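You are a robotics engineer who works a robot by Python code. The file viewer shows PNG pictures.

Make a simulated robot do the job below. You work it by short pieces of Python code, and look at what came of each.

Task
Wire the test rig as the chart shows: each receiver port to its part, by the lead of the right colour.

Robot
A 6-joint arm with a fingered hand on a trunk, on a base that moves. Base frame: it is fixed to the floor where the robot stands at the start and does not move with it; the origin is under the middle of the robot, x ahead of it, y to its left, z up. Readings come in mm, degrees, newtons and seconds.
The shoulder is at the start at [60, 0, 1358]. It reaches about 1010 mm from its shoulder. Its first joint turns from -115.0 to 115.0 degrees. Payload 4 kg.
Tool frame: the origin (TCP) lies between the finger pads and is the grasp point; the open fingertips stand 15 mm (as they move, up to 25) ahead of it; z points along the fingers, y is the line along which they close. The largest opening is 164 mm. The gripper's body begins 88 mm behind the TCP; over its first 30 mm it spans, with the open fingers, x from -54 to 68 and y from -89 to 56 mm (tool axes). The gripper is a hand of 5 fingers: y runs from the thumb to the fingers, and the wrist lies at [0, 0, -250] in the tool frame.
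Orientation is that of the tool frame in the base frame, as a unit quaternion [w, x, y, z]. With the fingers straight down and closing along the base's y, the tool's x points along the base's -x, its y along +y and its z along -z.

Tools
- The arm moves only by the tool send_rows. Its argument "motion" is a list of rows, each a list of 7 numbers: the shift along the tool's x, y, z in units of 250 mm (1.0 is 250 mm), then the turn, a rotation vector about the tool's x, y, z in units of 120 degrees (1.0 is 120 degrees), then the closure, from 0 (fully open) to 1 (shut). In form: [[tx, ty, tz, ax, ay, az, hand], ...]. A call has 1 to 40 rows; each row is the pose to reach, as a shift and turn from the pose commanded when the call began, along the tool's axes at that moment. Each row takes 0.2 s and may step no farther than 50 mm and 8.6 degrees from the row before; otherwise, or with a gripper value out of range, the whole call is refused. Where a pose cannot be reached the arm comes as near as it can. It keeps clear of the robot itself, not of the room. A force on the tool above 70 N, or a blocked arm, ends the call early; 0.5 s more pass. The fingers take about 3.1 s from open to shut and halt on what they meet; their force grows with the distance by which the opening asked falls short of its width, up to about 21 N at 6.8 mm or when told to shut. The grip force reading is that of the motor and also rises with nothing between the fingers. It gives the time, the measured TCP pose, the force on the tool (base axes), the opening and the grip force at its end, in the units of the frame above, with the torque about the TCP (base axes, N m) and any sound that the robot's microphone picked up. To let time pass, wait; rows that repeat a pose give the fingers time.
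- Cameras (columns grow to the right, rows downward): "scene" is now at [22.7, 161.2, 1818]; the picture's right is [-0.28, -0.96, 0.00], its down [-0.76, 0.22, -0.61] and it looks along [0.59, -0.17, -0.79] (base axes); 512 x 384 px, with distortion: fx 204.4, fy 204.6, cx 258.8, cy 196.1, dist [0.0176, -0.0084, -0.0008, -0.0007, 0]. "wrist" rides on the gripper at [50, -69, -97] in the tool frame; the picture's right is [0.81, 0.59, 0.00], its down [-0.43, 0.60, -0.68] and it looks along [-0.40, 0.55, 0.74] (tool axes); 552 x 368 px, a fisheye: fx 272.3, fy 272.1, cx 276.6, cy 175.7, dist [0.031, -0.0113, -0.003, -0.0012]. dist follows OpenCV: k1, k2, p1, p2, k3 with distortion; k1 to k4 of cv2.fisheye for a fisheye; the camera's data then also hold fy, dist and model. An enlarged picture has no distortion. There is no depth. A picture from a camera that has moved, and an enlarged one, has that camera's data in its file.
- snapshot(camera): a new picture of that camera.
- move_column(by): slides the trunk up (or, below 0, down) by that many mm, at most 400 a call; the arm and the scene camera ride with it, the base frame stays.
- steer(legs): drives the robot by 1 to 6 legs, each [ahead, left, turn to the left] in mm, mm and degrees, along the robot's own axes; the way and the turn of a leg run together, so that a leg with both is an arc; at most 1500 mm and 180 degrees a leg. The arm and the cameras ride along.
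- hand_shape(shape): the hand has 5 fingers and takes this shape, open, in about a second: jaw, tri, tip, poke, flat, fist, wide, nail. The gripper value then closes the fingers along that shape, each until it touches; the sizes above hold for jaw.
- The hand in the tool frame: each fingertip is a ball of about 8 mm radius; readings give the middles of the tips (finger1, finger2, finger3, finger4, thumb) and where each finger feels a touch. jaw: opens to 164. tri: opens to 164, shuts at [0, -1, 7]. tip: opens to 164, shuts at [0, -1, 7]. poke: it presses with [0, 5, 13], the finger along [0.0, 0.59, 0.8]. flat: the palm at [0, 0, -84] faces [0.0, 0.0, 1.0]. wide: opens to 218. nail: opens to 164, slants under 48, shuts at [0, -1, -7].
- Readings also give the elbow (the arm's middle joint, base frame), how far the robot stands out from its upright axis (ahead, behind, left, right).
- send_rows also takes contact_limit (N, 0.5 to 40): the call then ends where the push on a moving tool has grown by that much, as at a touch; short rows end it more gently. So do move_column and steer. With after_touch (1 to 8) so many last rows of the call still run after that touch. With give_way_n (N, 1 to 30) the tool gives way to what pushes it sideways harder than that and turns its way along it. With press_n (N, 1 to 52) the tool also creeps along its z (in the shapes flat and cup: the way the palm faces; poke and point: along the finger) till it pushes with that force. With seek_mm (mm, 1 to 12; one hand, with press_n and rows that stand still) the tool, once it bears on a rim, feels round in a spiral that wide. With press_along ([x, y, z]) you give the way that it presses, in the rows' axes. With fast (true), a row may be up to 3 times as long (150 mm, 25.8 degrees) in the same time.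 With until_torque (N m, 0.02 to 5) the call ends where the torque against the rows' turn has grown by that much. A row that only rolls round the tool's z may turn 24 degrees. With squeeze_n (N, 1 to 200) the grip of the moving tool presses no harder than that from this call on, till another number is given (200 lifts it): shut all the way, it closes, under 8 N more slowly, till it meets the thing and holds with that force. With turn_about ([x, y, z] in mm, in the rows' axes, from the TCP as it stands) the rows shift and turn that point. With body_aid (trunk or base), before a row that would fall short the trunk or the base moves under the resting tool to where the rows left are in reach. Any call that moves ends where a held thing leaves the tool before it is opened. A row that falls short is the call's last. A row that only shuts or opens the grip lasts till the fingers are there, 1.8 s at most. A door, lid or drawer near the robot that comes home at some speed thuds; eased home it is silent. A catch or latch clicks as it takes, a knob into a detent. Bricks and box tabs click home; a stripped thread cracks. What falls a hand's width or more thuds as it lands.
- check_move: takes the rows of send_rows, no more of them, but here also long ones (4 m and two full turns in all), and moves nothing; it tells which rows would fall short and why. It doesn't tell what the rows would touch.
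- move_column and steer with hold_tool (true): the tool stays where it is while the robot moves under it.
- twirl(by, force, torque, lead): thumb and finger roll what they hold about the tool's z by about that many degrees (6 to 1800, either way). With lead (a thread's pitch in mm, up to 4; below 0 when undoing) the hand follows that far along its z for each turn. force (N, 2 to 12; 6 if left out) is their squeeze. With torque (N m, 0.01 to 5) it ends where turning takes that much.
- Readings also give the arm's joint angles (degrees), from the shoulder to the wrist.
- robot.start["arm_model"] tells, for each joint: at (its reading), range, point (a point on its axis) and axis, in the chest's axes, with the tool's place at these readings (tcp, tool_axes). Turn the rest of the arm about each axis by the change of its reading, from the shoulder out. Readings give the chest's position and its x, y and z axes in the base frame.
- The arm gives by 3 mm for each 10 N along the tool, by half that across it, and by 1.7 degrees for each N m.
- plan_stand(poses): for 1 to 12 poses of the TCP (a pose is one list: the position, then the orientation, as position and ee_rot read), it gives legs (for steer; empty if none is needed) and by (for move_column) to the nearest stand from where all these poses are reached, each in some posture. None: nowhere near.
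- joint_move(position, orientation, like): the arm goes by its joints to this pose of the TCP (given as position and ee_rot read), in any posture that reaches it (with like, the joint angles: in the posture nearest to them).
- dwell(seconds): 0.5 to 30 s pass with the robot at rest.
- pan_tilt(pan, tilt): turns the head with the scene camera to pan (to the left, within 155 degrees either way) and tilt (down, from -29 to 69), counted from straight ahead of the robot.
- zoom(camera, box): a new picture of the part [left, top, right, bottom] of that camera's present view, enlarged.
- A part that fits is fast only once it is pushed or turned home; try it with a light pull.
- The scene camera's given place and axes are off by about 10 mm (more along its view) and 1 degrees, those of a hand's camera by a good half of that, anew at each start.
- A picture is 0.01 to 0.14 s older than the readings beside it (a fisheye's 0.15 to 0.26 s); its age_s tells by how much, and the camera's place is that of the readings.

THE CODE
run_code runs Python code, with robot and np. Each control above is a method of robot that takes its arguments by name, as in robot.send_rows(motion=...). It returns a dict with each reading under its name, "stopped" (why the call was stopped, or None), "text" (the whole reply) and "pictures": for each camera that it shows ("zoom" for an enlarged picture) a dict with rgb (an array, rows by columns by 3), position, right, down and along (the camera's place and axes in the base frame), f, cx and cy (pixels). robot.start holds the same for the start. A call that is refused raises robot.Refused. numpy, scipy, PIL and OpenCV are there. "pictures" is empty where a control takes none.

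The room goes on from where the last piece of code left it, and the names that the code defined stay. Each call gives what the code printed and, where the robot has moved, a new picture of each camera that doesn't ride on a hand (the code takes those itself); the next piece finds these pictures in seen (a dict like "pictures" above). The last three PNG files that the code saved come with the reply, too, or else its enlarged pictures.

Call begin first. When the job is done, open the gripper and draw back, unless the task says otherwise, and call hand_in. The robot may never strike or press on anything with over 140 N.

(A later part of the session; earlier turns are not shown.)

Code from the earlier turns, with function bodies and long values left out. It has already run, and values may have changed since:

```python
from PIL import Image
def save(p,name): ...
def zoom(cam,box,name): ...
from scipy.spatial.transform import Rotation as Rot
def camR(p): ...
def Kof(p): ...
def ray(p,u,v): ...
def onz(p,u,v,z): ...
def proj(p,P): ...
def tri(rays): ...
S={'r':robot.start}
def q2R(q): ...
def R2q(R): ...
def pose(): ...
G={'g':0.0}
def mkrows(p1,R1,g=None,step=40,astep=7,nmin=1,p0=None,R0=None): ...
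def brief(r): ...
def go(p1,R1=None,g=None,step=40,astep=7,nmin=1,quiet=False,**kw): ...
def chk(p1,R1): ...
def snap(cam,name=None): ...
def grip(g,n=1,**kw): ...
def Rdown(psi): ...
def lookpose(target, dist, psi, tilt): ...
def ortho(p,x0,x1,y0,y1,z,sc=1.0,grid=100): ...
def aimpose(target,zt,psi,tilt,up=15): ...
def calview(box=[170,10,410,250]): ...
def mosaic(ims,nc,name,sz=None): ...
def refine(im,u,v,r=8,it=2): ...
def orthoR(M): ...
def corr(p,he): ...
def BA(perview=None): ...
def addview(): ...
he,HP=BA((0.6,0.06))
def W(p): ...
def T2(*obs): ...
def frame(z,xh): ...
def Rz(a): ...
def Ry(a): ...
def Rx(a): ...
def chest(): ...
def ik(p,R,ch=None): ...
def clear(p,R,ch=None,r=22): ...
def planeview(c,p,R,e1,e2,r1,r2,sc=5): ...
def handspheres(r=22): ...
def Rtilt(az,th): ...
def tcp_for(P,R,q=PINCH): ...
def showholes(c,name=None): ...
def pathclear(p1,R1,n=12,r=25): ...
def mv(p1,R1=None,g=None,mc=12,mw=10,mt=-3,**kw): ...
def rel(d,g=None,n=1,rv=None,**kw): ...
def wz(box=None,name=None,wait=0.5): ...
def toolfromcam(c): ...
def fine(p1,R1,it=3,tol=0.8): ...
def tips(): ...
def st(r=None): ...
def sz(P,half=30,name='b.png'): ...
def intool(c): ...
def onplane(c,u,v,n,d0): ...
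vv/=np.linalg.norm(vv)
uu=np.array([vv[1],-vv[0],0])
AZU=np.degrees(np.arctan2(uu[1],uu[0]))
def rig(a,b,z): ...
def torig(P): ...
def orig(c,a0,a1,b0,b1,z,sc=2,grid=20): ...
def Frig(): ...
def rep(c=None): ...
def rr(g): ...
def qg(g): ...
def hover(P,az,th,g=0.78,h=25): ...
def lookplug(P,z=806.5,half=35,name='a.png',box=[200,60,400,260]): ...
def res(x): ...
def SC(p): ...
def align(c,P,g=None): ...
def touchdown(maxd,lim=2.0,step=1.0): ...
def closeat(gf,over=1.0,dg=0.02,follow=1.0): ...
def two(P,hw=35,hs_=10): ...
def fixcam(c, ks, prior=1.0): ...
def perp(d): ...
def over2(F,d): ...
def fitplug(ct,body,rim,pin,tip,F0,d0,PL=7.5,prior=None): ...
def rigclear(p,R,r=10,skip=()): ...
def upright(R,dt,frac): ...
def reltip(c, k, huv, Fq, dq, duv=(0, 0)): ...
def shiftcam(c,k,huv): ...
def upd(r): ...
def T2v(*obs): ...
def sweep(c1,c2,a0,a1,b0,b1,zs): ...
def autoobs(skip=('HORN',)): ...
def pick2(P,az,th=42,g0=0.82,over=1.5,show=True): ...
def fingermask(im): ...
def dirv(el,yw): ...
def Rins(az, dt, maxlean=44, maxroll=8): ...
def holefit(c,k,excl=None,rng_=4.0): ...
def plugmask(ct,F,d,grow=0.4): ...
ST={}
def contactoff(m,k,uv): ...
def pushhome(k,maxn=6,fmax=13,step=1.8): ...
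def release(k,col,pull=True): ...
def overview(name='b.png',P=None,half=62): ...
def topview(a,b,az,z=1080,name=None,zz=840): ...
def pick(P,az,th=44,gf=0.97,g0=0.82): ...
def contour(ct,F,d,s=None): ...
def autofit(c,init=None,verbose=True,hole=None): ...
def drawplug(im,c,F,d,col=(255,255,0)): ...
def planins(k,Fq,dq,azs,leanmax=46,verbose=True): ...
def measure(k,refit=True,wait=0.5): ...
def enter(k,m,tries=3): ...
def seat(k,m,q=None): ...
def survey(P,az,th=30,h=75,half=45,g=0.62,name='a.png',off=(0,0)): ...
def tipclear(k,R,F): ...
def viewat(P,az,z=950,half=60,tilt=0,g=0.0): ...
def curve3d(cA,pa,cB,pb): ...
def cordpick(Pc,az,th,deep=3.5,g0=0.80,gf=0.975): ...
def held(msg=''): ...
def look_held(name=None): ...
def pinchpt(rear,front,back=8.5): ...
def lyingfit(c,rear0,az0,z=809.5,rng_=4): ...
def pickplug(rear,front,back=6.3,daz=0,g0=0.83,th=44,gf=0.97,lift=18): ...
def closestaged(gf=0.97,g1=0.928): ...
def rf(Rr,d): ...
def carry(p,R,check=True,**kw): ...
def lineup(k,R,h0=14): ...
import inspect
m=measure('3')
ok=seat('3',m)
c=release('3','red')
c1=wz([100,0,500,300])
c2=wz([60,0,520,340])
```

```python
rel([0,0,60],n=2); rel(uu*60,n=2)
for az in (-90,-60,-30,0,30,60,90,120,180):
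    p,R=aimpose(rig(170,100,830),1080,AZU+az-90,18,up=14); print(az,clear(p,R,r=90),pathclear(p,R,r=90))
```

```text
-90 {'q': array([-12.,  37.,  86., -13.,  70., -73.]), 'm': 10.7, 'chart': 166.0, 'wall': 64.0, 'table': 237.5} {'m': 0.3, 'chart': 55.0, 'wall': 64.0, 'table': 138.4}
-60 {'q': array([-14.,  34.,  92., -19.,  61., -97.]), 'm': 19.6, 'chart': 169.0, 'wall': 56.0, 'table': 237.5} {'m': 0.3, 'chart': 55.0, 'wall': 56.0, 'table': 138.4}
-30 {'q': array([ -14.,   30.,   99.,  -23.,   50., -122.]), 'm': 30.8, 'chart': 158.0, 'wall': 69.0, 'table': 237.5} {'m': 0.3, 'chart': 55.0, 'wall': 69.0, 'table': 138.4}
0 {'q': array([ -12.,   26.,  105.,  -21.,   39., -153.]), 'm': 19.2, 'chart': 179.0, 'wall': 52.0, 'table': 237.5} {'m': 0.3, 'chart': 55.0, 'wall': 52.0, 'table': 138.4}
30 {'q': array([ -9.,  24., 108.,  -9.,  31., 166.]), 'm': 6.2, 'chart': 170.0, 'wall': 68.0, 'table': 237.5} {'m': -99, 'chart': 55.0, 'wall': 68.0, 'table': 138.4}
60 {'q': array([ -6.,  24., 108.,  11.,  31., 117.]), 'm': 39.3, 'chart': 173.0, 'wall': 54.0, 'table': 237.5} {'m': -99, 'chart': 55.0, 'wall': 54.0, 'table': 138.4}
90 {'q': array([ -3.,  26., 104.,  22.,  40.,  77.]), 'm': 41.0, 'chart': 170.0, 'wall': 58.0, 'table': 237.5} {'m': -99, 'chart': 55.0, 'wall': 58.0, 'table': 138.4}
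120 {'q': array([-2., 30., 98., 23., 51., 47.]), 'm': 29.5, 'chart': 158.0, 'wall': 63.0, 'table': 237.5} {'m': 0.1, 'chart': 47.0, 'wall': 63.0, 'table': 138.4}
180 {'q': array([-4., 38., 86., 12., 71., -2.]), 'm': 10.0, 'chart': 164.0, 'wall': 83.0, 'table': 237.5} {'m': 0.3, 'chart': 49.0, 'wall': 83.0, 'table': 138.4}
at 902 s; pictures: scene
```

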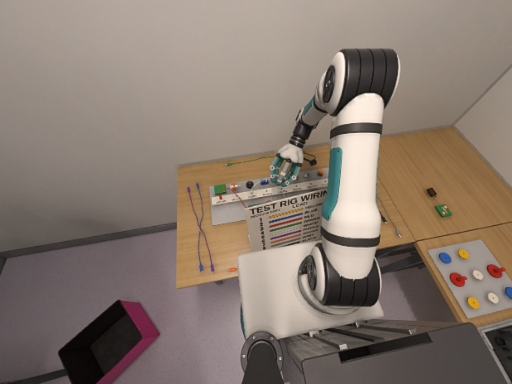

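```python
p,R=pose(); print(clear(p,R))
go(p,Rtilt(AZU-58,-20),quiet=True); p,R=pose(); print(clear(p,R))
c=topview(160,120,-60,z=1090)
im=orig(c,-60,360,-120,420,810,2.2,20); Image.fromarray(im).save('a.png'); Image.fromarray(c['rgb']).save('b.png')
```

```text
{'q': array([  11.,   44.,   99.,   23.,   81., -140.]), 'm': 0.3, 'chart': 103.0, 'wall': 159.0, 'table': 184.9}
{'q': array([   7.,   25.,  119.,   21.,   50., -145.]), 'm': 27.3, 'chart': 80.0, 'wall': 249.0, 'table': 191.7}
at 906 s; pictures: scene, a.png, b.png
```

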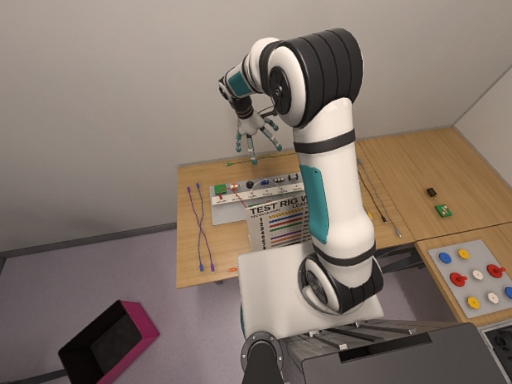

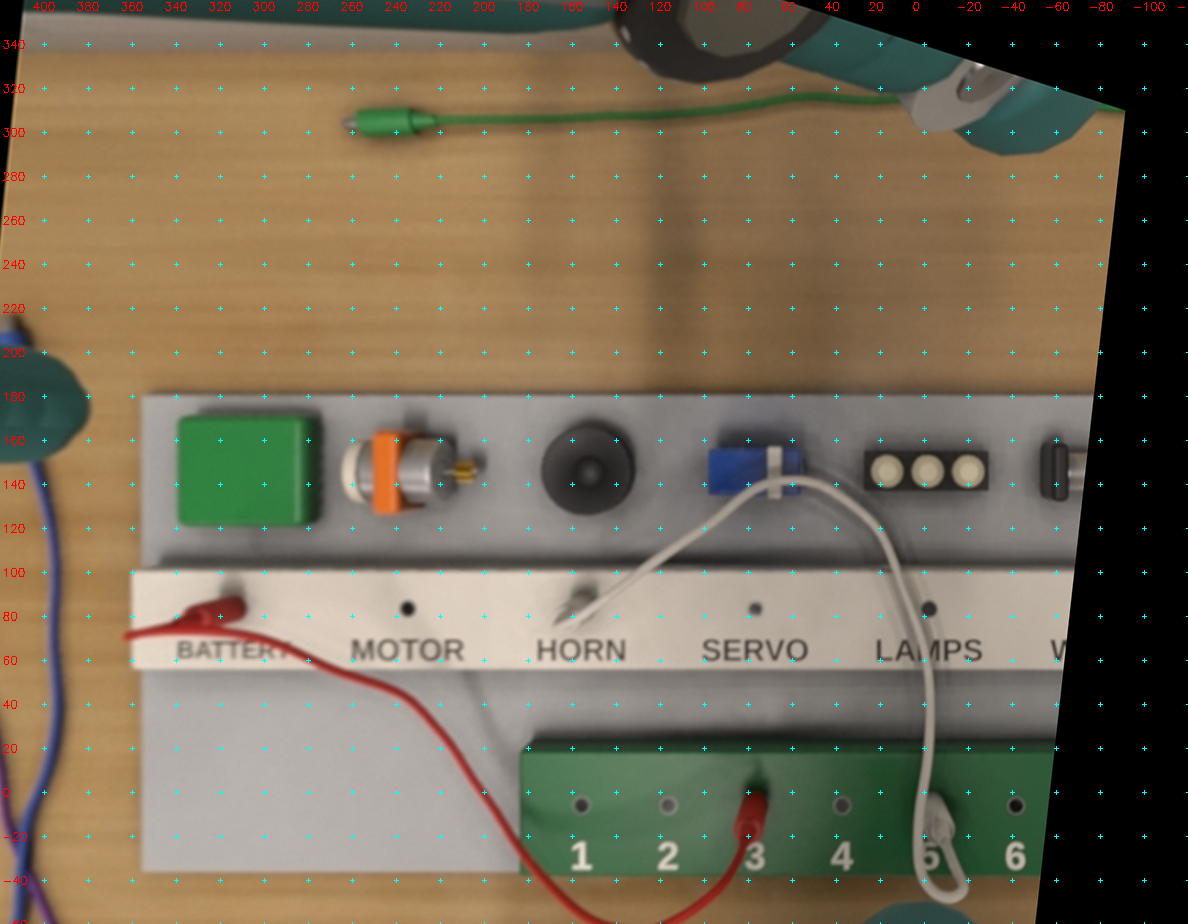

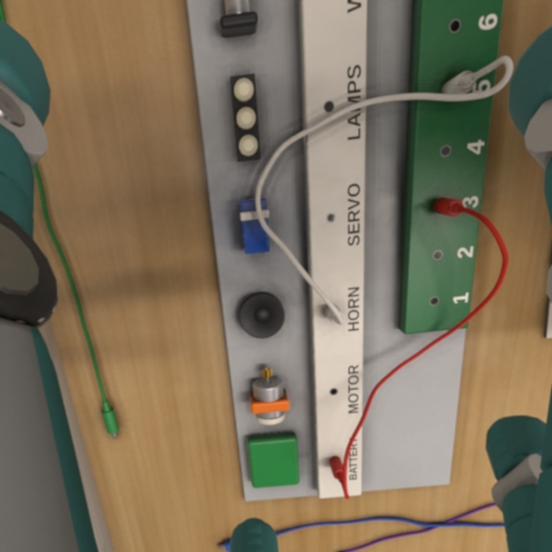

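```python
for P,azs in ((rig(305,225,809.5),(40,50,60,65,70,75,80,90)),(rig(317,-155,809.5),(-40,-50,-60,-70,-80,-90))):
    for az in azs:
        R=Rtilt(AZU+az,44); print(az,clear(tcp_for(P,R,qg(0.83)),R,r=22))
```

```text
40 {'q': array([ -9.,  69.,  82., 116.,  24.,  39.]), 'm': 48.4, 'chart': 147.0, 'wall': 6.0, 'table': 0.8}
50 {'q': array([-7., 71., 77., 96., 29., 48.]), 'm': 52.2, 'chart': 140.0, 'wall': -2.0, 'table': 0.8}
60 {'q': array([-5., 74., 71., 81., 35., 55.]), 'm': 45.7, 'chart': 130.0, 'wall': -9.0, 'table': 0.8}
65 {'q': array([-5., 75., 68., 75., 39., 57.]), 'm': 42.0, 'chart': 123.0, 'wall': -13.0, 'table': 0.8}
70 {'q': array([-4., 77., 64., 69., 43., 58.]), 'm': 38.1, 'chart': 115.0, 'wall': -16.0, 'table': 0.8}
75 {'q': array([-4., 79., 59., 64., 47., 60.]), 'm': 33.8, 'chart': 106.0, 'wall': -18.0, 'table': 0.8}
80 {'q': array([-3., 81., 54., 60., 52., 61.]), 'm': 29.3, 'chart': 95.0, 'wall': -21.0, 'table': 0.8}
90 {'q': array([-3., 88., 41., 52., 62., 62.]), 'm': 19.1, 'chart': 64.0, 'wall': -24.0, 'table': 0.8}
-40 {'q': array([   7.,   70.,   79., -111.,   23.,  -43.]), 'm': 53.0, 'chart': 144.0, 'wall': 2.0, 'table': 0.8}
-50 {'q': array([  5.,  72.,  74., -93.,  29., -52.]), 'm': 51.9, 'chart': 136.0, 'wall': -5.0, 'table': 0.8}
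-60 {'q': array([  3.,  75.,  68., -78.,  36., -58.]), 'm': 44.9, 'chart': 124.0, 'wall': -12.0, 'table': 0.8}
-70 {'q': array([  2.,  79.,  60., -67.,  44., -61.]), 'm': 36.8, 'chart': 107.0, 'wall': -17.0, 'table': 0.8}
-80 {'q': array([  1.,  84.,  49., -58.,  53., -63.]), 'm': 27.5, 'chart': 84.0, 'wall': -21.0, 'table': 0.8}
-90 {'q': array([  1.,  92.,  33., -50.,  65., -65.]), 'm': 16.2, 'chart': 44.0, 'wall': -23.0, 'table': 0.8}
at 906 s; pictures: none, as the robot has not moved
```

```python
for az in (-35,-25,-20,20,25,35):
    R=Rtilt(AZU+az,36)
    print(az,[clear(rig(a,b,812)-R@np.array([0,0,7]),R,r=10) for a,b in ((322,160),(225,130))], pathclear(rig(260,160,950),R,r=90))
```

```text
-35 [{'q': array([-21.,  73.,  69., -65.,  32., -69.]), 'm': 48.8, 'chart': 133.0, 'wall': 15.0, 'table': -0.8}, {'q': array([-21.,  63.,  94., -89.,  29., -41.]), 'm': 51.9, 'chart': 132.0, 'wall': 112.0, 'table': -0.8}] {'m': 18.6, 'chart': 162.0, 'wall': 13.0, 'table': 93.5}
-25 [{'q': array([-19.,  71.,  75., -76.,  25., -68.]), 'm': 56.3, 'chart': 143.0, 'wall': 18.0, 'table': -0.8}, {'q': array([ -20.,   62.,   98., -107.,   25.,  -34.]), 'm': 48.7, 'chart': 124.0, 'wall': 115.0, 'table': -0.8}] {'m': 18.6, 'chart': 162.0, 'wall': 17.0, 'table': 93.5}
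-20 [{'q': array([-18.,  70.,  77., -82.,  21., -66.]), 'm': 59.8, 'chart': 147.0, 'wall': 17.0, 'table': -0.8}, {'q': array([ -18.,   61.,  100., -116.,   24.,  -30.]), 'm': 47.0, 'chart': 121.0, 'wall': 114.0, 'table': -0.8}] {'m': 18.6, 'chart': 162.0, 'wall': 15.0, 'table': 93.5}
20 [{'q': array([ -8.,  68.,  83., 129.,   9.,  41.]), 'm': 35.0, 'chart': 155.0, 'wall': 1.0, 'table': -0.8}, {'q': array([ -6.,  60., 104., 156.,  21.,  11.]), 'm': 8.1, 'chart': 119.0, 'wall': 98.0, 'table': -0.8}] {'m': -99, 'chart': 161.0, 'wall': 15.0, 'table': 93.5}
25 [{'q': array([ -7.,  68.,  82., 113.,  12.,  52.]), 'm': 51.4, 'chart': 153.0, 'wall': -3.0, 'table': -0.8}, {'q': array([ -5.,  60., 103., 145.,  21.,  16.]), 'm': 19.2, 'chart': 121.0, 'wall': 94.0, 'table': -0.8}] {'m': -99, 'chart': 160.0, 'wall': 17.0, 'table': 93.5}
35 [{'q': array([-5., 69., 79., 91., 18., 63.]), 'm': 63.5, 'chart': 149.0, 'wall': -11.0, 'table': -0.8}, {'q': array([ -2.,  61., 101., 123.,  23.,  26.]), 'm': 40.7, 'chart': 128.0, 'wall': 86.0, 'table': -0.8}] {'m': -99, 'chart': 160.0, 'wall': 13.0, 'table': 93.5}
at 906 s; pictures: none, as the robot has not moved
```

```python
upd(robot.hand_shape(shape='poke')); print(S['r']['fingertips'])
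R=Rtilt(AZU-30,36); ft=np.array(S['r']['fingertips']); i=int(np.argmax(ft[:,2])); qp=ft[i]; print(i,qp)
def mvr(p1,R1,r=12,mc=12,mw=8,**kw):
    c=pathclear(p1,R1,r=r)
    if c is None or c['m']<1.5 or c['chart']<mc or c['wall']<mw or c['table']<-4: raise RuntimeError(f'unsafe path {c}')
    kw.setdefault('quiet',True); return go(p1,R1,None,**kw)
mvr(rig(270,160,930)-R@qp,R,r=30)
mvr(rig(321,160,840)-R@qp,R)
c=wz([180,40,420,280]); im=orig(c,260,360,110,270,805,4,20); Image.fromarray(im).save('b.png'); Image.fromarray(c['rgb']).save('a.png'); print(torig(tips()[i]))
```

```text
[[24.2, -7.6, -31.1], [15.2, 20.4, -29.1], [-15.9, 20.1, -30.0], [-25.2, -7.7, -30.5], [0.3, 4.4, 5.3]]
4 [0.3 4.4 5.3]
[324.84 153.53 840.34]
at 911 s; pictures: scene, b.png, a.png
```

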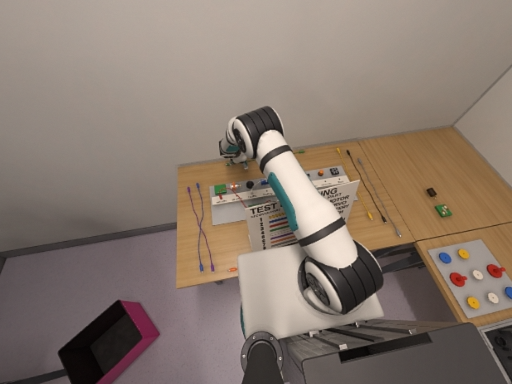

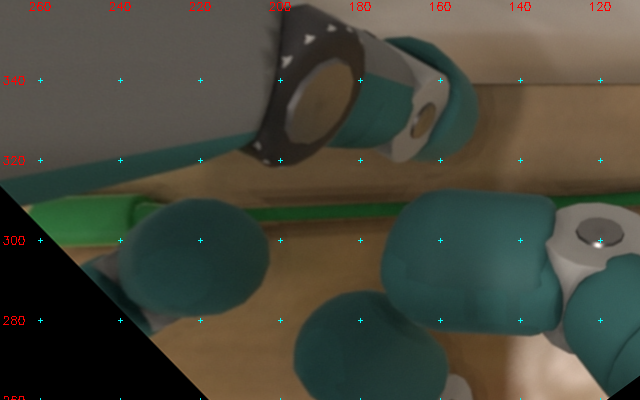

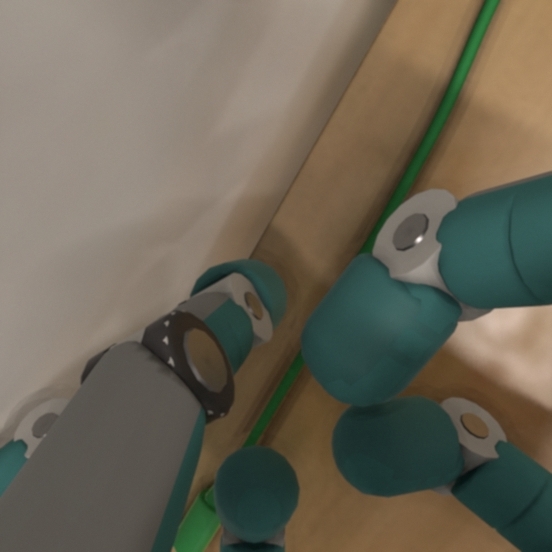

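```python
t=torig(tips()[4]); rel(uu*(322-t[0])+vv*(160-t[1])+[0,0,-18],n=3)
s=touchdown(18,2.0); print(s,torig(tips()[4]),S['r'].get('touch'),S['r']['mean force'])
rel([0,0,0.6]); ims=[]
for i in range(3):
    r=rel(-uu*32-vv*8,n=5,contact_limit=8); print(r['stopped'],torig(tips()[4]),Frig()); ims.append(wz([150,20,450,320],wait=0.5)['rgb'])
mosaic(ims,3,'a.png')
```

```text
stopped in row 18: the force on the tool changed by as much as was asked; the commanded pose now lies on the row's line, as far along as the tool got [318.05 161.13 807.05] [None, None, None, None, [0.1, 2.7, 13.9]] [-0.06, 0.07, 1.42]
None [288.   153.26 808.11] [-0.37  0.19  1.5 ]
stopped in row 5: the force on the tool changed by as much as was asked; the commanded pose now lies on the row's line, as far along as the tool got [263.69 148.33 807.61] [ 5.5   0.29 -0.5 ]
stopped in row 2: the force on the tool changed by as much as was asked; the commanded pose now lies on the row's line, as far along as the tool got [266.63 147.57 808.33] [ 7.84 -1.17 -1.  ]
at 924 s; pictures: scene, a.png
```

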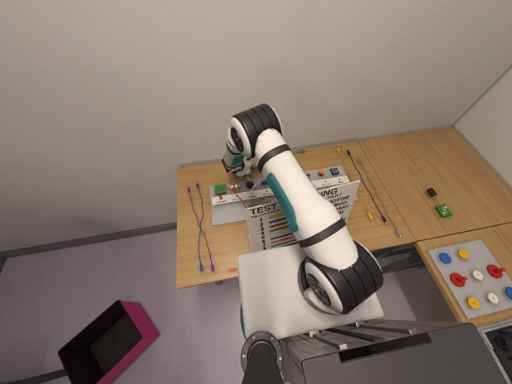

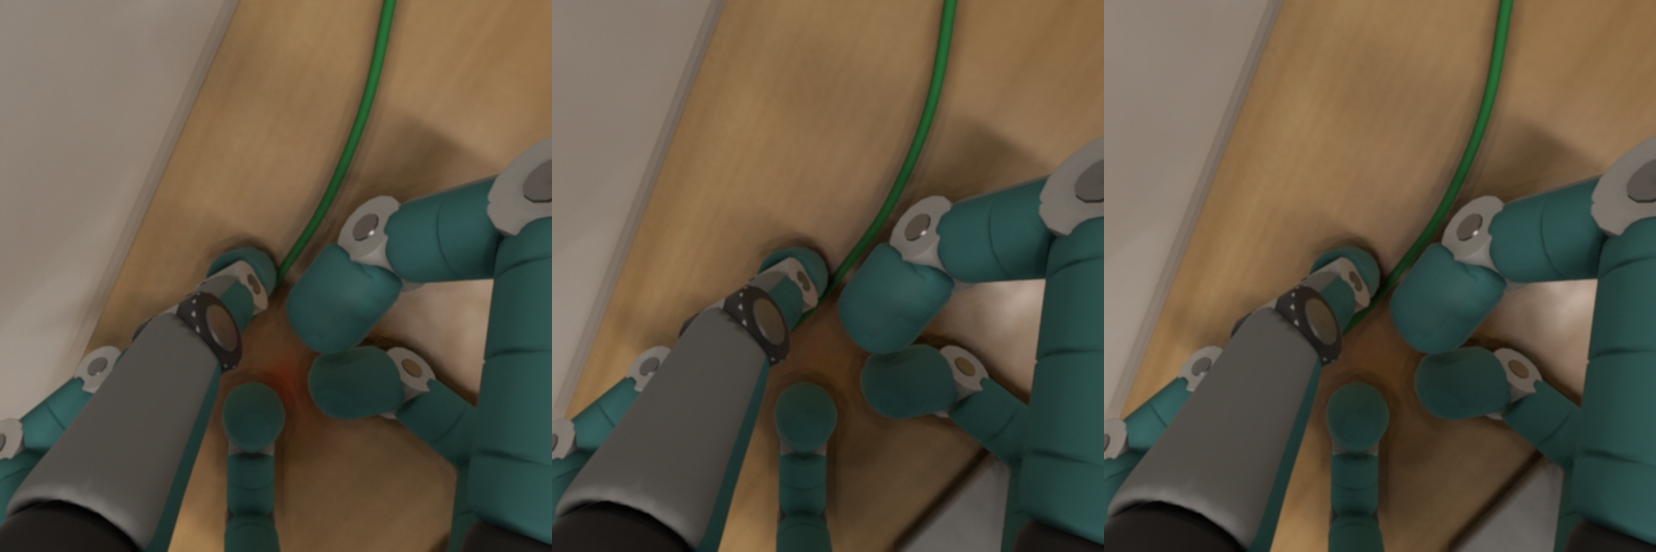

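```python
print(S['r'].get('touch'))
rel(uu*8,n=2); print(Frig()); rel([0,0,60],n=3); print(Frig())
mvr(rig(240,150,1000)-R@qp,R,r=30)
upd(robot.hand_shape(shape='jaw')); G['g']=0.0
c=topview(200,120,-60,z=1090)
im=orig(c,-60,360,-120,420,810,2.2,20); Image.fromarray(im).save('a.png')
```

```text
[None, [47.1, 66.2, -52.1], None, None, None]
[ 0.92 -0.    0.1 ]
[-0.2   0.04 -0.5 ]
at 931 s; pictures: scene, a.png
```

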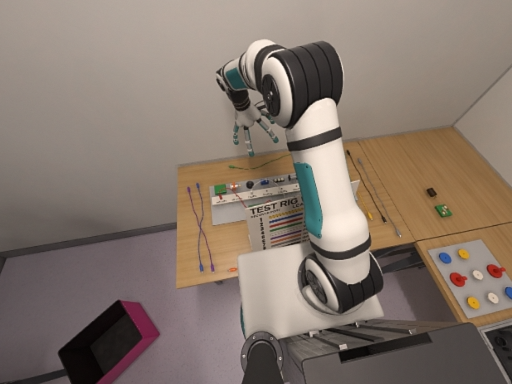

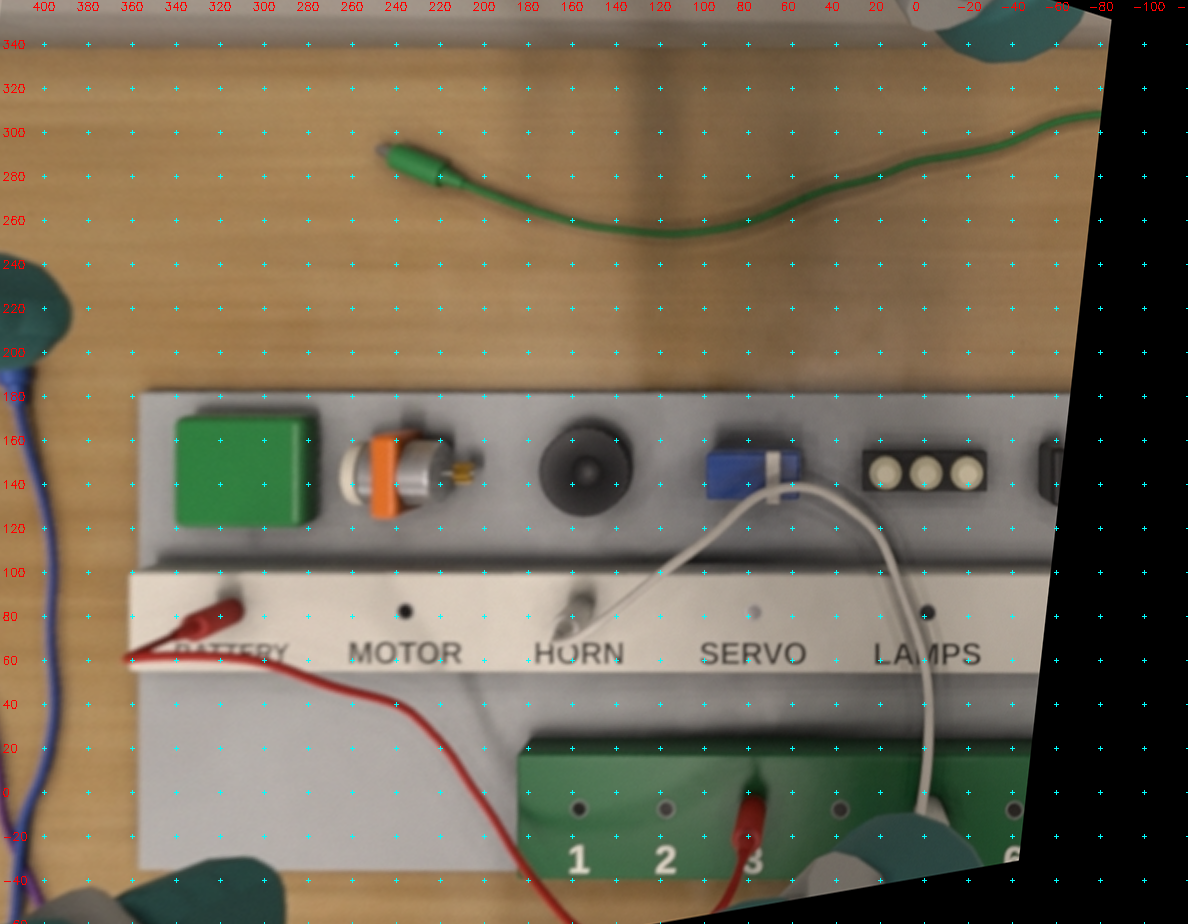

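```python
def turnto(az,th,P,g=None,via=None):
    # yaw the hand by steps, in free air, at point P (TCP)
    for a,t in (via or [])+[(az,th)]:
        R=Rtilt(AZU+a,t); print(a,t,clear(P,R,r=30)); mv(P,R)
grip(0.7,8)
P=rig(200,150,1020)
for a in (-60,-90,-120,-150,180,150,120,90,60):
    print(a,[ (clear(P,Rtilt(AZU+a,t),r=30) or {}).get('m') for t in (-10,0,10,20,30)])
```

```text
-60 [24.3, 29.9, 33.3, 34.0, 31.8]
-90 [31.6, 29.9, 25.9, 20.1, 13.2]
-120 [38.8, 29.9, 19.6, 8.6, -2.9]
-150 [43.7, 29.9, 15.9, 1.5, -13.7]
180 [44.3, 29.9, 15.5, 0.7, -15.0]
150 [40.2, 29.9, 18.5, 6.5, -6.0]
120 [33.3, 29.9, 24.3, 17.2, 9.1]
90 [25.9, 29.9, 31.6, 30.7, 27.3]
60 [19.6, 29.9, 38.8, 45.0, 42.5]
at 935 s; pictures: scene
```

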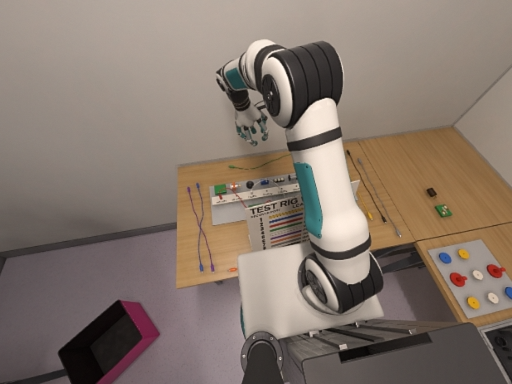

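```python
def curaz():
    x=pose()[1][:,0]; return (np.degrees(np.arctan2(x[1],x[0]))+90-AZU)%360
def yawto(az,th,P=None,mid=0,**kw):
    a0=curaz(); a1=az%360; P=pose()[0] if P is None else np.array(P,float)
    if abs(a1-a0)>70:
        n=int(np.ceil(abs(a1-a0)/70)); mv(P,Rtilt(AZU+a0,mid),**kw)
        for i in range(1,n): mv(P,Rtilt(AZU+a0+(a1-a0)*i/n,mid),**kw)
    return mv(P,Rtilt(AZU+a1,th),**kw)
yawto(60,25,rig(200,150,1020))
c=survey(rig(284,226,809.5),60,g=0.7,off=(-15,0),th=36)
```

```text
at 947 s; pictures: scene, a.png
```

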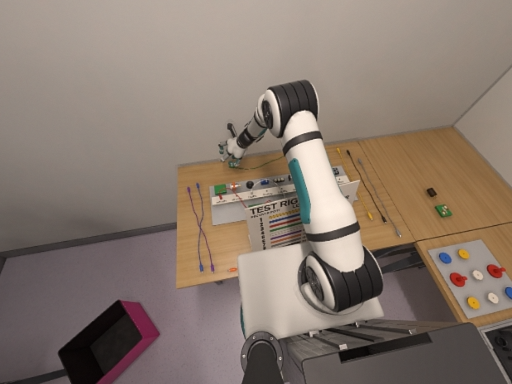

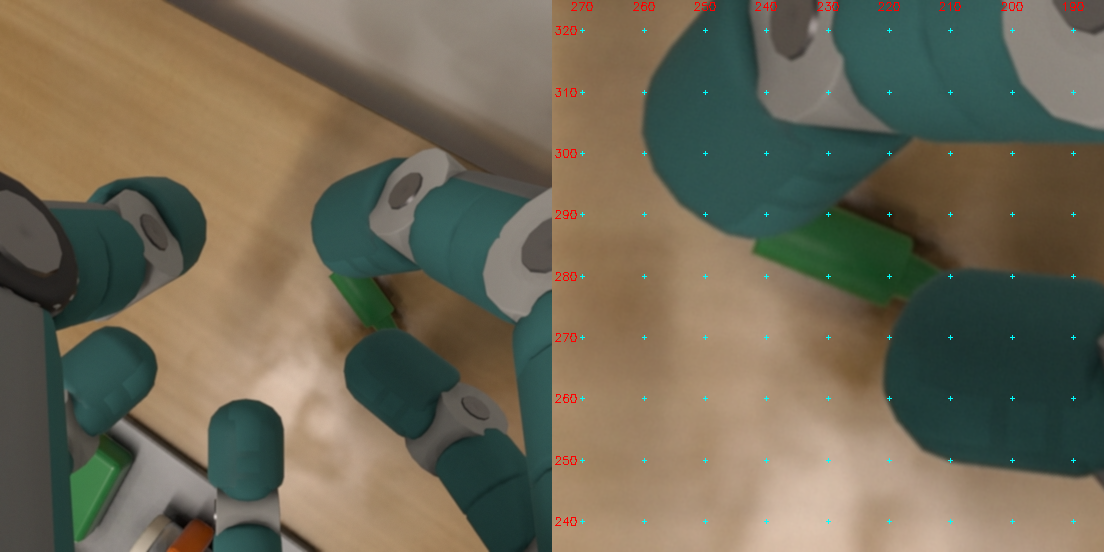

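```python
pickplug((281,218),(289.7,240.3),back=6.0,daz=-5)
```

```text
pinch [278.82 212.41 809.5 ] az 68.7 {'q': array([-3., 72., 77., 82., 38., 48.]), 'm': 43.1, 'chart': 136.0, 'wall': 17.0, 'table': -0.1} [(38.4, 'plate', 16), (44.0, 'horn', 16), (50.0, 'motor', 22)]
touch True [809.22 809.03] [None, [13.1, 24.7, 11.8], [-12.4, 25.1, 10.7], None, None]
fit score 29 along -0.5 lateral 0.6 az 71 mid z 808.2
stage1 gap 11.3 ff 0.0 f2 [ 7.7 10.8  7.6] f3 [-7.  11.2  7.1]
tips z [807.79 809.25] [None, [1.7, 13.6, 9.1], [-3.3, 11.5, 10.9], None, None] [0.14, 0.08, 1.39]
[0.2, -0.37, 1.03] [[9.6, -3.9, 5.7], [7.4, 7.6, 5.6], [-7.3, 8.9, 5.7], [-10.6, -4.3, 6.0], [-0.3, -11.1, 5.8]] None
closed gap 8.1 ff 8.9 f2 [7.4 7.6 5.6] f3 [-7.3  8.9  5.7]
fit [ 0.88  9.78 10.98 43.83 -6.74] inl 33 gap 3.9 ff 0.0 f2 [ 7.1 10.2  8.3] f3 [-7.4 10.2  8.2]
F [ -2.64 -11.71  31.61] [[11.1, -4.5, 6.7], [7.1, 10.2, 8.3], [-7.4, 10.2, 8.2], [-10.9, -2.7, 7.1], [0.3, -12.3, 8.5]]
at 963 s; pictures: scene, a.png
```

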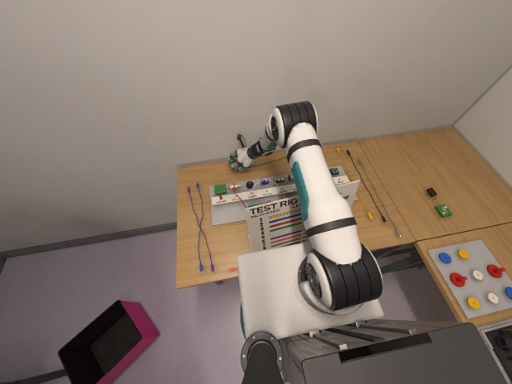

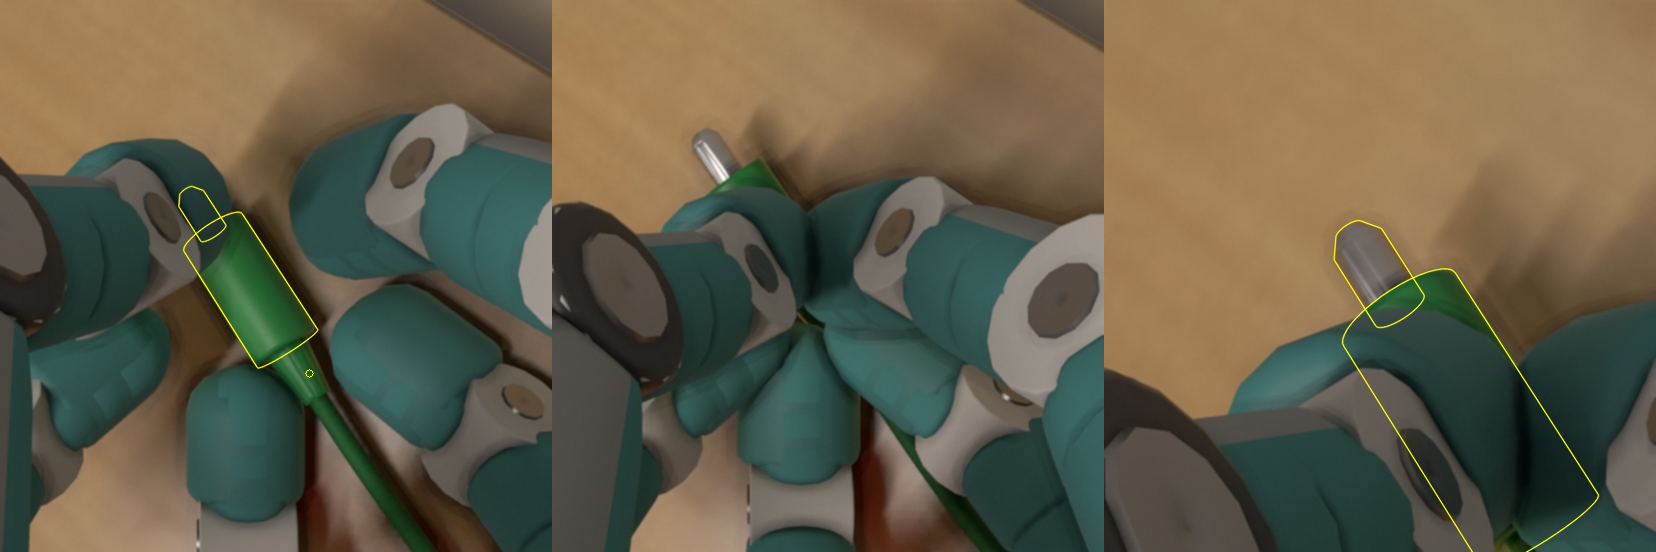

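```python
grip(0.992,3); held()
F,d,x,inl,im=look_held(); ST.update(F=F,d=d,x=x,inl=inl); print(F,d)
c=wz([180,40,420,280]); mosaic([im,c['rgb']],2,'a.png')
```

```text
gap 0.0 ff 20.9 f2 [5.6 7.6 6.5] f3 [-7.4 10.2  8.2]
fit [ -0.28   8.52  11.83  38.41 -15.91] inl 34 gap 0.0 ff 21.1 f2 [7.  7.6 6.1] f3 [-7.4 10.2  8.2]
[ -8.5  -14.09  29.75] [-0.27 -0.75  0.6 ]
at 965 s; pictures: scene, a.png
```

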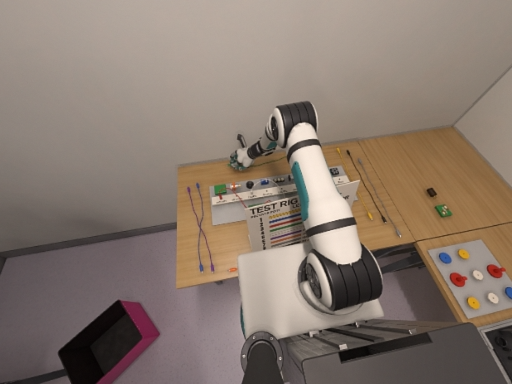

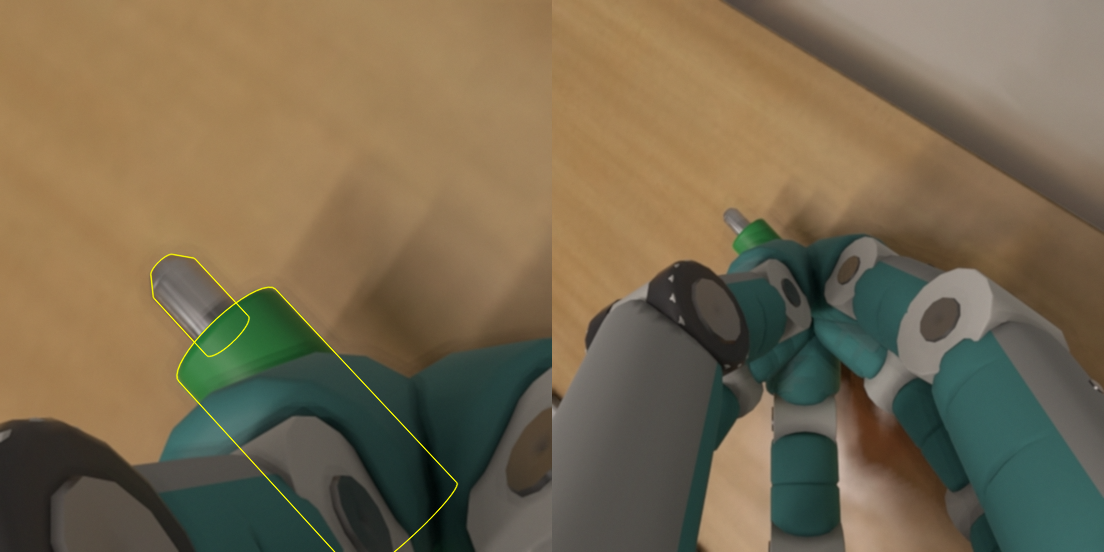

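```python
R4=planins('4',ST['F'],ST['d'],[65,55,75,90,105,115])
R=pose()[1]
carry(rig(250,190,880),R)
carry(rig(180,130,935),Rtilt(AZU+65,10))
carry(rig(70,90,935),Rtilt(AZU+65,-20))
overview(P=rig(200,-60,820),half=62)
```

```text
plan cost,az,lean,roll,tilt,m,chart,rig [16.  65.  37.   0.  21.5 10.4 99.   3.1] (3.1, 'plug3', 19)
fit [ -0.24   8.4   11.61  38.75 -16.  ] inl 33 gap 0.0 ff 20.8 f2 [7.  7.6 6.1] f3 [-7.4 10.2  8.2]
fit [ -0.26   8.32  11.46  38.05 -19.58] inl 28 gap 0.0 ff 20.9 f2 [7.  7.6 6.1] f3 [-7.4 10.2  8.2]
fit [  1.52   6.12   7.35  39.36 -21.26] inl 32 gap 0.0 ff 20.8 f2 [7.  7.6 6.1] f3 [-7.4 10.2  8.2]
at 975 s; pictures: scene, b.png
```

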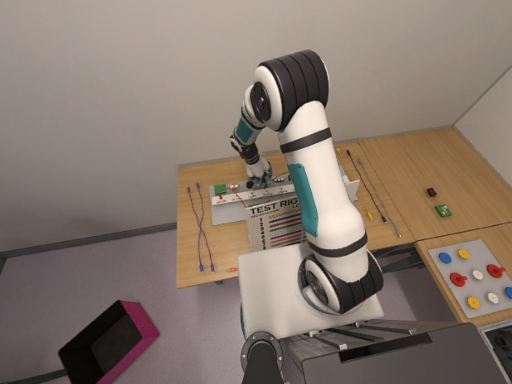

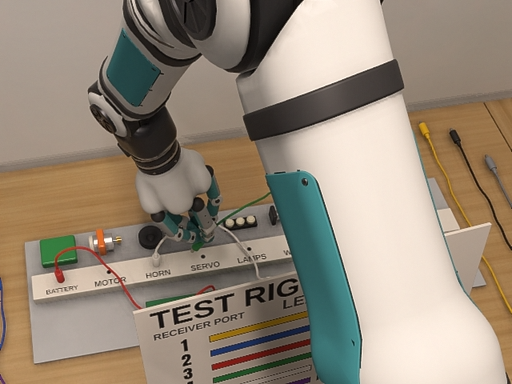

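```python
def planins(k,Fq,dq,azs,leanmax=50,verbose=True,show=1):
    out=[]; el=np.degrees(np.arctan2(dq[2],-dq[1]))
    for az in azs:
        d=np.array([np.cos(np.radians(AZU+az)),np.sin(np.radians(AZU+az)),0])
        l1=min(leanmax,90-el); best=None
        for lean in np.arange(l1-12,l1+0.1,3):
            for ro in range(-24,25,4):
                R=Rot.from_rotvec(d*np.radians(ro)).as_matrix()@Rtilt(AZU+az,-lean); tl=np.degrees(np.arccos(-(R@dq)[2]))
                if tl>22: continue
                p=HP[k]-R@Fq; c_=clear(p,R,r=10); c2=clear(p+[0,0,40],R,r=10)
                if c_ is None or c2 is None: continue
                m=min(c_['m'],c2['m']); rc=rigclear(p,R,12)[0]
                cost=max(0,tl-3)*0.8+max(0,8-m)*2+max(0,40-c_['chart'])*0.5+max(0,8-rc[0])*1.0+max(0,25-c_['wall'])+abs((az-azs[0]+180)%360-180)*0.02
                o=(cost,az,round(lean,1),ro,round(tl,1),m,c_['chart'],rc[0],rc,R)
                if best is None or cost<best[0]: best=o
        if best: out.append(best)
    out.sort(key=lambda o:o[0])
    if verbose:
        for o in out[:show]: print(k,'cost,az,lean,roll,tilt,m,chart,rig',np.round(o[:-2],1),o[-2])
    return out[0][-1]
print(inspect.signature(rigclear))
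F,d,x,inl,im=look_held('a.png'); ST.update(F=F,d=d,x=x,inl=inl)
azs=[65,45,55,80,95,110,125,140,-45,-58,-70,-85,-100,-115]
R4=planins('4',ST['F'],ST['d'],azs,show=8); RW=planins('WINCH',ST['F'],ST['d'],azs,show=8)
```

```text
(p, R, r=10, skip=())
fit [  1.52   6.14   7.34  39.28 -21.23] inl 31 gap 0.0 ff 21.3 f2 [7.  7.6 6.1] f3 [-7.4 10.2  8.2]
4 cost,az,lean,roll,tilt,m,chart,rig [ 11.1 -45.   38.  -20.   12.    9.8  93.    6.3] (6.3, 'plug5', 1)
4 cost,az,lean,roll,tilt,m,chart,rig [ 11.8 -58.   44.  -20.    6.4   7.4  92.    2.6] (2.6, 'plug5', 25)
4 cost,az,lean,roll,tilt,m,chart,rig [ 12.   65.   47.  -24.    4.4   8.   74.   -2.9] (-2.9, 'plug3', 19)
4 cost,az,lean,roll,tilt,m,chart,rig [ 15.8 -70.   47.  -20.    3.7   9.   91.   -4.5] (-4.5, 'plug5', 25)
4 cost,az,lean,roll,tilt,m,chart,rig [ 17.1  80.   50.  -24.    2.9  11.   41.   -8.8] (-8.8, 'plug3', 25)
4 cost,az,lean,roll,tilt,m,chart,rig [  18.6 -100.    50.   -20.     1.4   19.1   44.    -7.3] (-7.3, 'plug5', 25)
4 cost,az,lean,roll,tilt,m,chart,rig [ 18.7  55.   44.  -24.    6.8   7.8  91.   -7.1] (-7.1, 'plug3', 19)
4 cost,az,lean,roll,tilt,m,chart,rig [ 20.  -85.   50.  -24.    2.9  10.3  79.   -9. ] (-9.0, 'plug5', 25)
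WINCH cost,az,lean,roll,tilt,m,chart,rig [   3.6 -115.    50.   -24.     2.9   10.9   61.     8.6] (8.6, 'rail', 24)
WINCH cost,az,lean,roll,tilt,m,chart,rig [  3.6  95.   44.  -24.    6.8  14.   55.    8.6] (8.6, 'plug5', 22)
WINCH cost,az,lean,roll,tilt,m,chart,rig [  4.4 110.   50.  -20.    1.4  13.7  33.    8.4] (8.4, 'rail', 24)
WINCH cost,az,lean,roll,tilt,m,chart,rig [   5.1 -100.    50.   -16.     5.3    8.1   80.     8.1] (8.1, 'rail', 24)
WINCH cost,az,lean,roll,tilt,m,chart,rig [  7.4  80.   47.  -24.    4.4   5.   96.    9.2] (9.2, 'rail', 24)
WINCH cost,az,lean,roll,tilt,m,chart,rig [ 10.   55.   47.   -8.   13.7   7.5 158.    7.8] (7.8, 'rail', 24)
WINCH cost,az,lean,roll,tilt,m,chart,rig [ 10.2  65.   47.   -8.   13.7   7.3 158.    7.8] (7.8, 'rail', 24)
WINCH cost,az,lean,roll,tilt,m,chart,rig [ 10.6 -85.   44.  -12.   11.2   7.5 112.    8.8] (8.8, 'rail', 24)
at 978 s; pictures: scene, a.png
```

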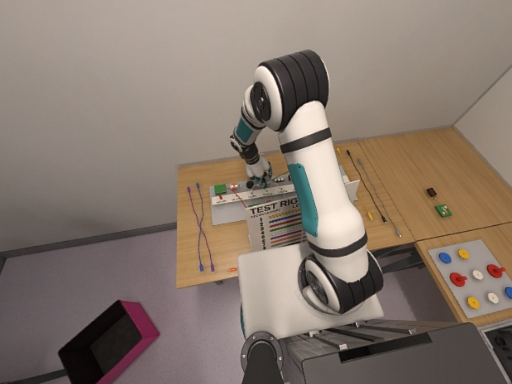

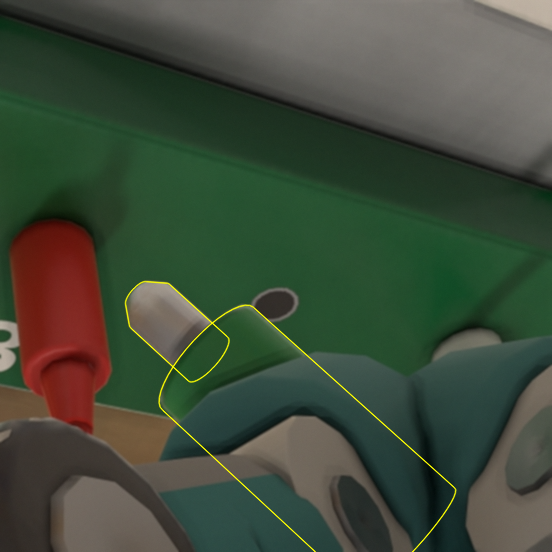

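```python
carry(rig(40,125,945),Rtilt(AZU+80,-22),step=15)
print(Frig())
overview(P=rig(200,-60,820),half=62)
c=W(snap('wrist')); Image.fromarray(c['rgb']).save('a.png')
```

```text
fit [  0.43   7.67  10.8   38.71 -21.94] inl 30 gap 0.0 ff 20.7 f2 [7.  7.6 6.1] f3 [-7.4 10.2  8.2]
[-0.48 -0.3  -0.4 ]
at 982 s; pictures: scene, b.png, a.png
```

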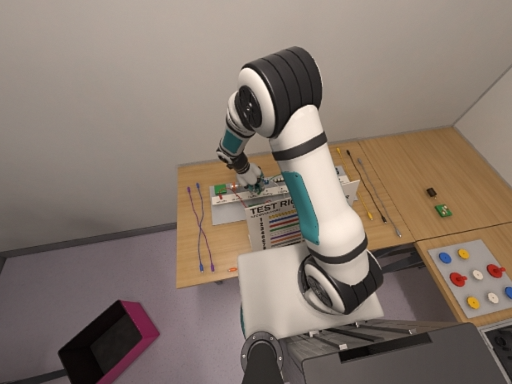

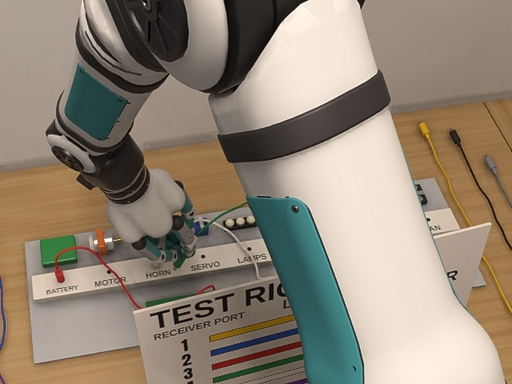

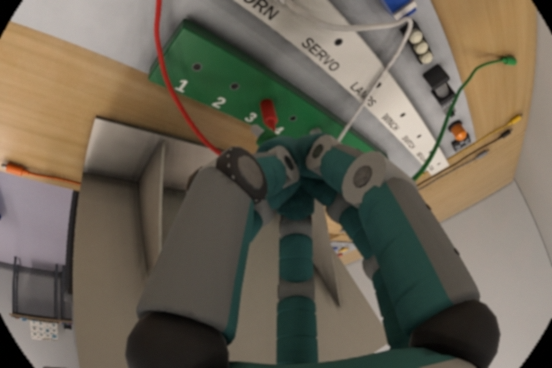

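```python
c=wz([440,20,540,120],wait=0); im=orig(c,180,340,-200,-40,809.5,3.45,20); mosaic([c['rgb'],im[:552,:552]],2,'a.png')
```

```text
at 982 s; pictures: a.png
```

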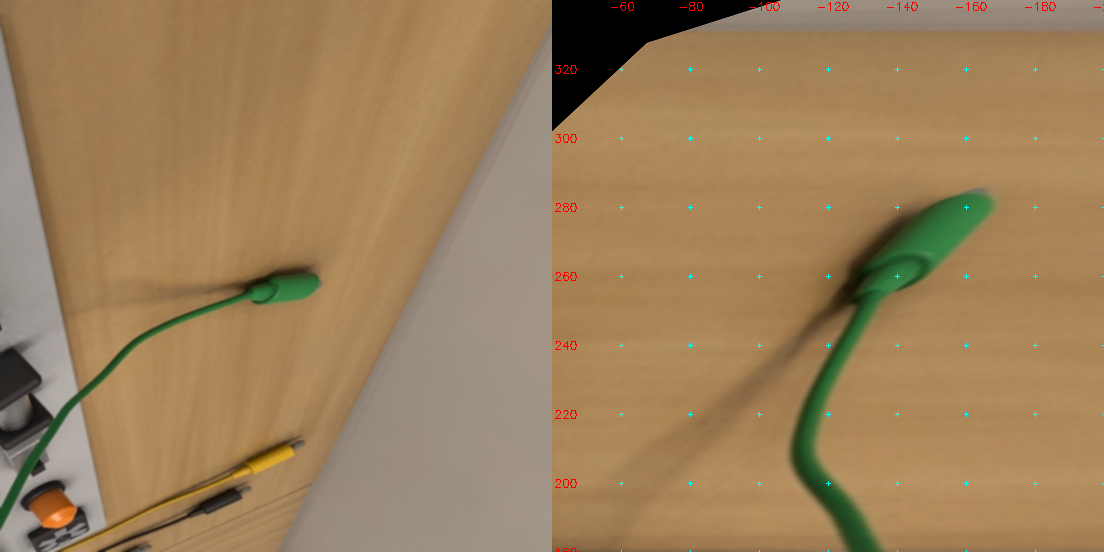

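```python
RW=planins('WINCH',ST['F'],ST['d'],[95,88,102,110],show=4)
carry(rig(60,20,950),Rtilt(AZU+90,-30))
carry(HP['WINCH']+[0,0,70]-RW@(ST['F']+9*ST['d']),RW)
c=wz([150,0,450,260]); Image.fromarray(c['rgb']).save('b.png')
RW=planins('WINCH',ST['F'],ST['d'],[95,88,102,110],show=2)
m=lineup('WINCH',RW)
```

```text
WINCH cost,az,lean,roll,tilt,m,chart,rig [  0.5  88.   50.  -24.    2.4   7.8  79.   10.1] (10.1, 'rail', 24)
WINCH cost,az,lean,roll,tilt,m,chart,rig [  1.3 102.   47.  -20.    4.5   9.   51.    9.7] (9.7, 'plug5', 22)
WINCH cost,az,lean,roll,tilt,m,chart,rig [  3.2  95.   44.  -24.    7.   13.5  56.    8.5] (8.5, 'plug5', 22)
WINCH cost,az,lean,roll,tilt,m,chart,rig [  3.8 110.   50.  -20.    2.3  13.4  33.    9.8] (9.8, 'rail', 24)
fit [  0.85   7.14   9.64  38.41 -22.11] inl 31 gap 0.0 ff 21.0 f2 [7.  7.6 6.1] f3 [-7.4 10.2  8.2]
Traceback (most recent call last):
  File "code160", line 3, in <module>
    carry(HP['WINCH']+[0,0,70]-RW@(ST['F']+9*ST['d']),RW)
    ~~~~~^^^^^^^^^^^^^^^^^^^^^^^^^^^^^^^^^^^^^^^^^^^^^^^^
  File "code137", line 4, in carry
    kw.setdefault('astep',6); kw.setdefault('step',35); r=mv(p,R,**kw)
                                                          ~~^^^^^^^^^^
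  File "code28", line 15, in mv
    if c is None or c['m']<1.5 or c['chart']<mc or c['wall']<mw or c['table']<mt: raise RuntimeError(f'unsafe path {c}')
                                                                                  ^^^^^^^^^^^^^^^^^^^^^^^^^^^^^^^^^^^^^^
RuntimeError: unsafe path {'m': -99, 'chart': 89.0, 'wall': 203.0, 'table': 114.6}
at 984 s; pictures: scene, 1230_zoom.png
```

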